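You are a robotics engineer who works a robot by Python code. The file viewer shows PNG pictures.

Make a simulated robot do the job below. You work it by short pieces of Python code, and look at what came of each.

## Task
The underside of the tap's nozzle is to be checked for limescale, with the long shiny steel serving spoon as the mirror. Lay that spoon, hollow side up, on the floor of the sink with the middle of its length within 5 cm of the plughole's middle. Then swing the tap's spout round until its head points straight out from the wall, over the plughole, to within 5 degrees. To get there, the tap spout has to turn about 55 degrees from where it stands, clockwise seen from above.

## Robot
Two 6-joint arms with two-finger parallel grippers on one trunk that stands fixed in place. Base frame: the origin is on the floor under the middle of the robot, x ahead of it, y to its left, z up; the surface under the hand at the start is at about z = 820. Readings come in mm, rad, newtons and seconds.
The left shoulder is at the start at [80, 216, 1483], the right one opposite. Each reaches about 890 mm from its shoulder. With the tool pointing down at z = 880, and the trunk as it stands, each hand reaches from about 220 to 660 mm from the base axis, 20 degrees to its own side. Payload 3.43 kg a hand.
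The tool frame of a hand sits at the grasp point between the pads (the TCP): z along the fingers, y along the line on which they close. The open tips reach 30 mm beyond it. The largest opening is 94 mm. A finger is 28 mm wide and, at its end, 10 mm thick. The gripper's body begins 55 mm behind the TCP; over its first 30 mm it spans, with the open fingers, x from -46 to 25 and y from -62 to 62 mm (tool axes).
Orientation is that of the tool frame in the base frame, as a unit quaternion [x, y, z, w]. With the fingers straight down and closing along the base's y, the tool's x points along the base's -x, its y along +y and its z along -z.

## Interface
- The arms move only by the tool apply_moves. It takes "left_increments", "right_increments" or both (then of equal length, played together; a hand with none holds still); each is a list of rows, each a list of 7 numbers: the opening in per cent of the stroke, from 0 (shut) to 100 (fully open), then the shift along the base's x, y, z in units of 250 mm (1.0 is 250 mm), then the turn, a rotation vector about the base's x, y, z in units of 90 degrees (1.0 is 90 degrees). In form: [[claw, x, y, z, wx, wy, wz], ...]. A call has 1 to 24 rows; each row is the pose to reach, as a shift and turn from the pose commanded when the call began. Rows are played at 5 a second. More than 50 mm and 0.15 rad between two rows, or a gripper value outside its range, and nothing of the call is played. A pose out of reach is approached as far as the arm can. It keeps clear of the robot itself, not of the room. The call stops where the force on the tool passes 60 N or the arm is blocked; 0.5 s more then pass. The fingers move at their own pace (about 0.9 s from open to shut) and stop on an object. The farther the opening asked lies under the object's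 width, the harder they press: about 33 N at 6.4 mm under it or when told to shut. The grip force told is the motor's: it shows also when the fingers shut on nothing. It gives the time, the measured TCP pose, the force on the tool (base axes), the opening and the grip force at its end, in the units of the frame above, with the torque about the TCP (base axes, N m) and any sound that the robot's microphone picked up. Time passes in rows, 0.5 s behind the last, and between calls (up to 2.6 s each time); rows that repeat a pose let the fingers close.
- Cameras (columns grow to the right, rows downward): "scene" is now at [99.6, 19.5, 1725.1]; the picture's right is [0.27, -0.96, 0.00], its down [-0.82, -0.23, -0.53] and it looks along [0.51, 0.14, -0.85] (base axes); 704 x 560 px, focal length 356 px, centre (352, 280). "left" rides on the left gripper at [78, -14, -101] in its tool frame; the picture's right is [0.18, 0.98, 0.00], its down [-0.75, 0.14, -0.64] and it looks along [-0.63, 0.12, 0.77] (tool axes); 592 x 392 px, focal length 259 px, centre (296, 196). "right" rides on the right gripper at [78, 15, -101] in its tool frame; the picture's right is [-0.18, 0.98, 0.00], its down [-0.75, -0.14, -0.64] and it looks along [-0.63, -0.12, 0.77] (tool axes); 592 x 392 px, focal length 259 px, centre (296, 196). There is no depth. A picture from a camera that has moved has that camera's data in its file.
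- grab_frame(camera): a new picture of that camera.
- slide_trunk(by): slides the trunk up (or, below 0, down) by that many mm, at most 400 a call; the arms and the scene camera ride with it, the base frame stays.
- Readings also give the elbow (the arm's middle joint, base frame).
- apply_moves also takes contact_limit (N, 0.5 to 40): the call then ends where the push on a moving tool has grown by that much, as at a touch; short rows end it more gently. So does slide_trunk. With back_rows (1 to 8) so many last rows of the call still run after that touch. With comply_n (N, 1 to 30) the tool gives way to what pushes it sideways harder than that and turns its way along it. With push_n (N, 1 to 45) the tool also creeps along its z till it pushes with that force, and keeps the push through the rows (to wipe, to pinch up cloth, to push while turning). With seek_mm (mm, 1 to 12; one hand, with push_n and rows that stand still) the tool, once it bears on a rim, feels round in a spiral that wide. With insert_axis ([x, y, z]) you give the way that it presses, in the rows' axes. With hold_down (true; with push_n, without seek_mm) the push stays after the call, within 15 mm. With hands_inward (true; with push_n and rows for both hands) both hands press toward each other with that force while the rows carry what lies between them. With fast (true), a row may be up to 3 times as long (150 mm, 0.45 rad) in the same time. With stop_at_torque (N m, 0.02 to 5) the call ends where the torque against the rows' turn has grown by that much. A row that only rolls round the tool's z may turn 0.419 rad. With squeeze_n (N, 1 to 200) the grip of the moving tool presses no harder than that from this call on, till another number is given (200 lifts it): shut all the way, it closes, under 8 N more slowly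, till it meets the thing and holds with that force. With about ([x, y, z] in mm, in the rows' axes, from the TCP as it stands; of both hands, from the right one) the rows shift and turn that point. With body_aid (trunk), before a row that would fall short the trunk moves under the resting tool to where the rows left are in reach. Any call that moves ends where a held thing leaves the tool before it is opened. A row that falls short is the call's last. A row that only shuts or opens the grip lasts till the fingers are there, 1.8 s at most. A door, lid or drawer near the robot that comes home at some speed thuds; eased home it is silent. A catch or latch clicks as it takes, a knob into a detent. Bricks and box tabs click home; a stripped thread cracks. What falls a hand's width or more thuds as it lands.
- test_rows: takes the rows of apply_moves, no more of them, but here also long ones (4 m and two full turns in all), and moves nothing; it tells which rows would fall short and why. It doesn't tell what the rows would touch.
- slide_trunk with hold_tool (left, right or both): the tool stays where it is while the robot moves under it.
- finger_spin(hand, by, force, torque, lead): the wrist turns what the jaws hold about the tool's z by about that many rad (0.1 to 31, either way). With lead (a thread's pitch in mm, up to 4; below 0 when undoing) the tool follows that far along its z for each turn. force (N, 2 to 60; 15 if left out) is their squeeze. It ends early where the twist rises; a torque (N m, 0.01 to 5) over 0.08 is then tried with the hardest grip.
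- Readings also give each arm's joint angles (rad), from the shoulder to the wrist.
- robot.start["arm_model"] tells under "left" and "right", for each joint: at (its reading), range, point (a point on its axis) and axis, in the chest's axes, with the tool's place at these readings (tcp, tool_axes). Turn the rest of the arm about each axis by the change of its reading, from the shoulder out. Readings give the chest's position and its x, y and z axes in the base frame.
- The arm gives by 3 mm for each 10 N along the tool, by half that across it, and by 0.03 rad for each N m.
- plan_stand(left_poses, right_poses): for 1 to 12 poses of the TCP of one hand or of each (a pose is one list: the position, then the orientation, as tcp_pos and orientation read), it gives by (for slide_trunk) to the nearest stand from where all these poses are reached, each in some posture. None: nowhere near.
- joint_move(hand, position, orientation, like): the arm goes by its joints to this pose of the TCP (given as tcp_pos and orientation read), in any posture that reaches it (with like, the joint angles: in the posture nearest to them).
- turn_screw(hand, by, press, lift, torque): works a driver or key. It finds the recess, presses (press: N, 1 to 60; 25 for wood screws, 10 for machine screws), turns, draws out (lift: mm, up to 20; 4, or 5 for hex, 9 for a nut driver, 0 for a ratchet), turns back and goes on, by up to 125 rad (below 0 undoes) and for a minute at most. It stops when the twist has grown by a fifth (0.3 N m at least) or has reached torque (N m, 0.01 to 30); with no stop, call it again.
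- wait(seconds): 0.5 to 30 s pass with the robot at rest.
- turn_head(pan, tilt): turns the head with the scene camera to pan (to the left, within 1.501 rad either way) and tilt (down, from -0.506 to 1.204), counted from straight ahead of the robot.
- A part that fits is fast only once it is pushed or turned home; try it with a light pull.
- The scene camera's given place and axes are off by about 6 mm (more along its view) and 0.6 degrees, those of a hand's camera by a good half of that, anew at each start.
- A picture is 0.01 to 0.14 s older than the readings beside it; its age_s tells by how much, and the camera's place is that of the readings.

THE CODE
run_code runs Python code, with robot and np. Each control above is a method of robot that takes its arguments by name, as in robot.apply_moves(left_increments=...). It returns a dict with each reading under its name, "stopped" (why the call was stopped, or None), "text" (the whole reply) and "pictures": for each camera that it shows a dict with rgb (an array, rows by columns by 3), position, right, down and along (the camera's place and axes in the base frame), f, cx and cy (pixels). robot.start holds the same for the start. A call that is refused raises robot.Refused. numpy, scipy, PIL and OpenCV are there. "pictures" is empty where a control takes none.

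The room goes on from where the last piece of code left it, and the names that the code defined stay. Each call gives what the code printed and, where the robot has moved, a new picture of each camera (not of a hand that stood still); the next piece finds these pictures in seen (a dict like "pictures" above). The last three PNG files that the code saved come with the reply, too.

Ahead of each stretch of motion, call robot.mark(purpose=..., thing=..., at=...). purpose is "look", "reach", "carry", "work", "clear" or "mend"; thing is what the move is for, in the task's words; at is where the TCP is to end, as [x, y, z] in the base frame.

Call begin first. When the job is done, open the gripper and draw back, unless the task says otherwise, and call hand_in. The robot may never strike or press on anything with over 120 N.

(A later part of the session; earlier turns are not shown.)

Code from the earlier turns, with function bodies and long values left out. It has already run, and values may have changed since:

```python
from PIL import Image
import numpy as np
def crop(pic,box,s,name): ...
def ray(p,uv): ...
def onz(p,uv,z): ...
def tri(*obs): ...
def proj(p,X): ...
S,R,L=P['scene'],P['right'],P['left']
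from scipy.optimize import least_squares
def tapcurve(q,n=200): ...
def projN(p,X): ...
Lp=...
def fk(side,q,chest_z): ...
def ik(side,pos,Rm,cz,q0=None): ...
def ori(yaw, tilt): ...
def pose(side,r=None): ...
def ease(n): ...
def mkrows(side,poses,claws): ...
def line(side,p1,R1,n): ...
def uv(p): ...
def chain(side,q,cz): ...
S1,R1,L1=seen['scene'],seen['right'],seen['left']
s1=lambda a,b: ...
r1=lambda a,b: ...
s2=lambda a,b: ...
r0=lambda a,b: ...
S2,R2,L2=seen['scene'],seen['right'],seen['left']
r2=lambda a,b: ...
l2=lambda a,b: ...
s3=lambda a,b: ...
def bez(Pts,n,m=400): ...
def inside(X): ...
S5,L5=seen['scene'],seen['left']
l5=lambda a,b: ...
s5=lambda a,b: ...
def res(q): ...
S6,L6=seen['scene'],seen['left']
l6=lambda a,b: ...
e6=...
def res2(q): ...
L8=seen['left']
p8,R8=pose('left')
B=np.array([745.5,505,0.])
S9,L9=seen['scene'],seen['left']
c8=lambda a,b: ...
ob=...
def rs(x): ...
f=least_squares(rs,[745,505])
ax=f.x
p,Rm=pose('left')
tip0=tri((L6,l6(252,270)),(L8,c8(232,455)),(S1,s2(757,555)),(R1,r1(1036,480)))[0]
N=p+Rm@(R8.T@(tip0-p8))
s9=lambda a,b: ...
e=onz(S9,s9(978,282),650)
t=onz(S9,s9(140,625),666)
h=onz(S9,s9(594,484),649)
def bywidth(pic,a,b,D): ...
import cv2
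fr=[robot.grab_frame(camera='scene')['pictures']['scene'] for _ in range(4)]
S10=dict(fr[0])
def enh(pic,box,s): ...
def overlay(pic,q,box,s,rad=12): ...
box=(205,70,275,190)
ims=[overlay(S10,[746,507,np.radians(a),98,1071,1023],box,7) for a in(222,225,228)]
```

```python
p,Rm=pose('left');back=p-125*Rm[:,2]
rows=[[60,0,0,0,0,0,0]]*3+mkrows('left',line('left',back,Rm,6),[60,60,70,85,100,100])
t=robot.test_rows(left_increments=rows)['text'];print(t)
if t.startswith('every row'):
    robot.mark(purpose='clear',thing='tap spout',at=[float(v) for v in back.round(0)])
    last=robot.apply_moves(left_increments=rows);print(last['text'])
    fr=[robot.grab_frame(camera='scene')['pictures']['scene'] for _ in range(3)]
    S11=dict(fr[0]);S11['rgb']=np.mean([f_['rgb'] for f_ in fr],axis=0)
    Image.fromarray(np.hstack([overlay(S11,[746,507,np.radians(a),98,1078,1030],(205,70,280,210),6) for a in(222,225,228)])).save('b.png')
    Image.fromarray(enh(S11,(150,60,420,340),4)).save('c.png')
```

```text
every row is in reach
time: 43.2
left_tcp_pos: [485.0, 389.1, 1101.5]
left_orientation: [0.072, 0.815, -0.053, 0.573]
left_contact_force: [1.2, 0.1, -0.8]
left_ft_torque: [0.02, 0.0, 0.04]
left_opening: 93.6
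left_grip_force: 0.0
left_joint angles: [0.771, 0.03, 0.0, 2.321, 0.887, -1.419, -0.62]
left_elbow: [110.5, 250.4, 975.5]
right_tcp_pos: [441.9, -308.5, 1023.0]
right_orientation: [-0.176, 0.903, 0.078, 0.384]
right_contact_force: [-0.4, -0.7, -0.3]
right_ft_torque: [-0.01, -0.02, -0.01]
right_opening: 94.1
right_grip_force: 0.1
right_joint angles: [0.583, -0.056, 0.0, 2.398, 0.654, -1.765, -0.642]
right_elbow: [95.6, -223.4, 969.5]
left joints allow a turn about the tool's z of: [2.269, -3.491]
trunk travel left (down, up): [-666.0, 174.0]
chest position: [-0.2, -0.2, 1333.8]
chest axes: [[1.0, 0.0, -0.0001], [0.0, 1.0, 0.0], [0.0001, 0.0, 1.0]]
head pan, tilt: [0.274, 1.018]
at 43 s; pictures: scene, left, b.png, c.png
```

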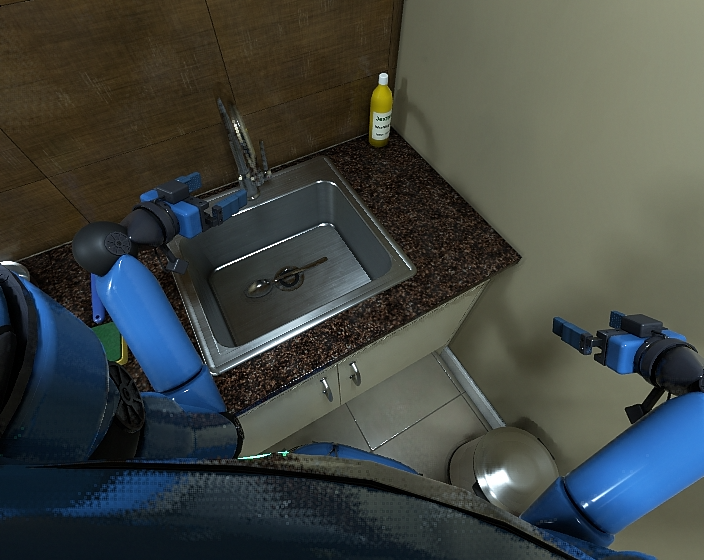

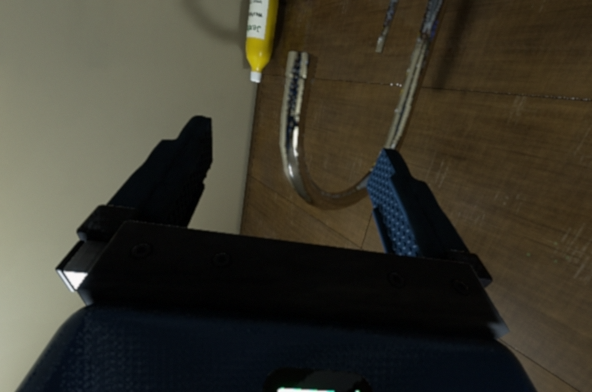

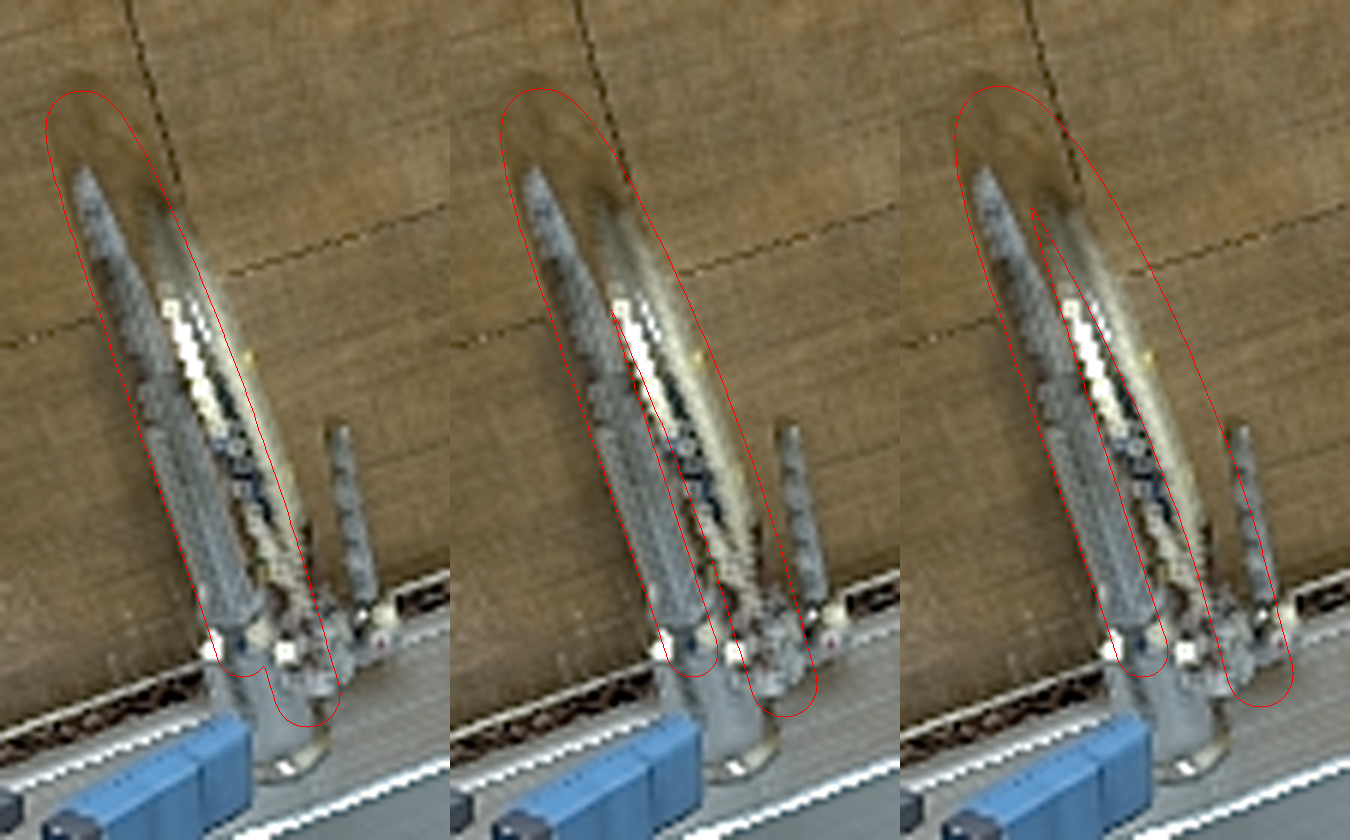

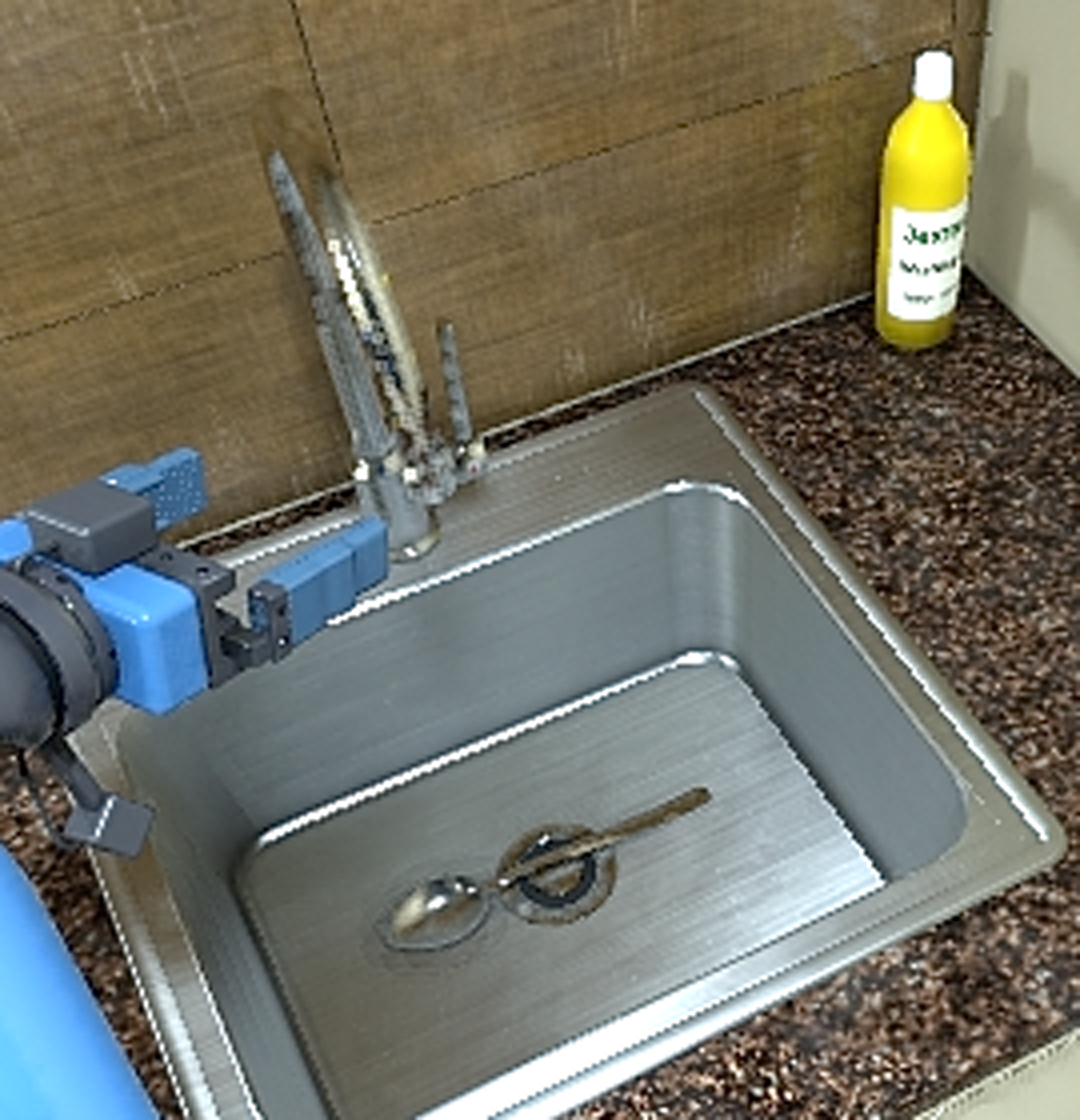

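Request:
hand_in()

```text
Handed in.
```

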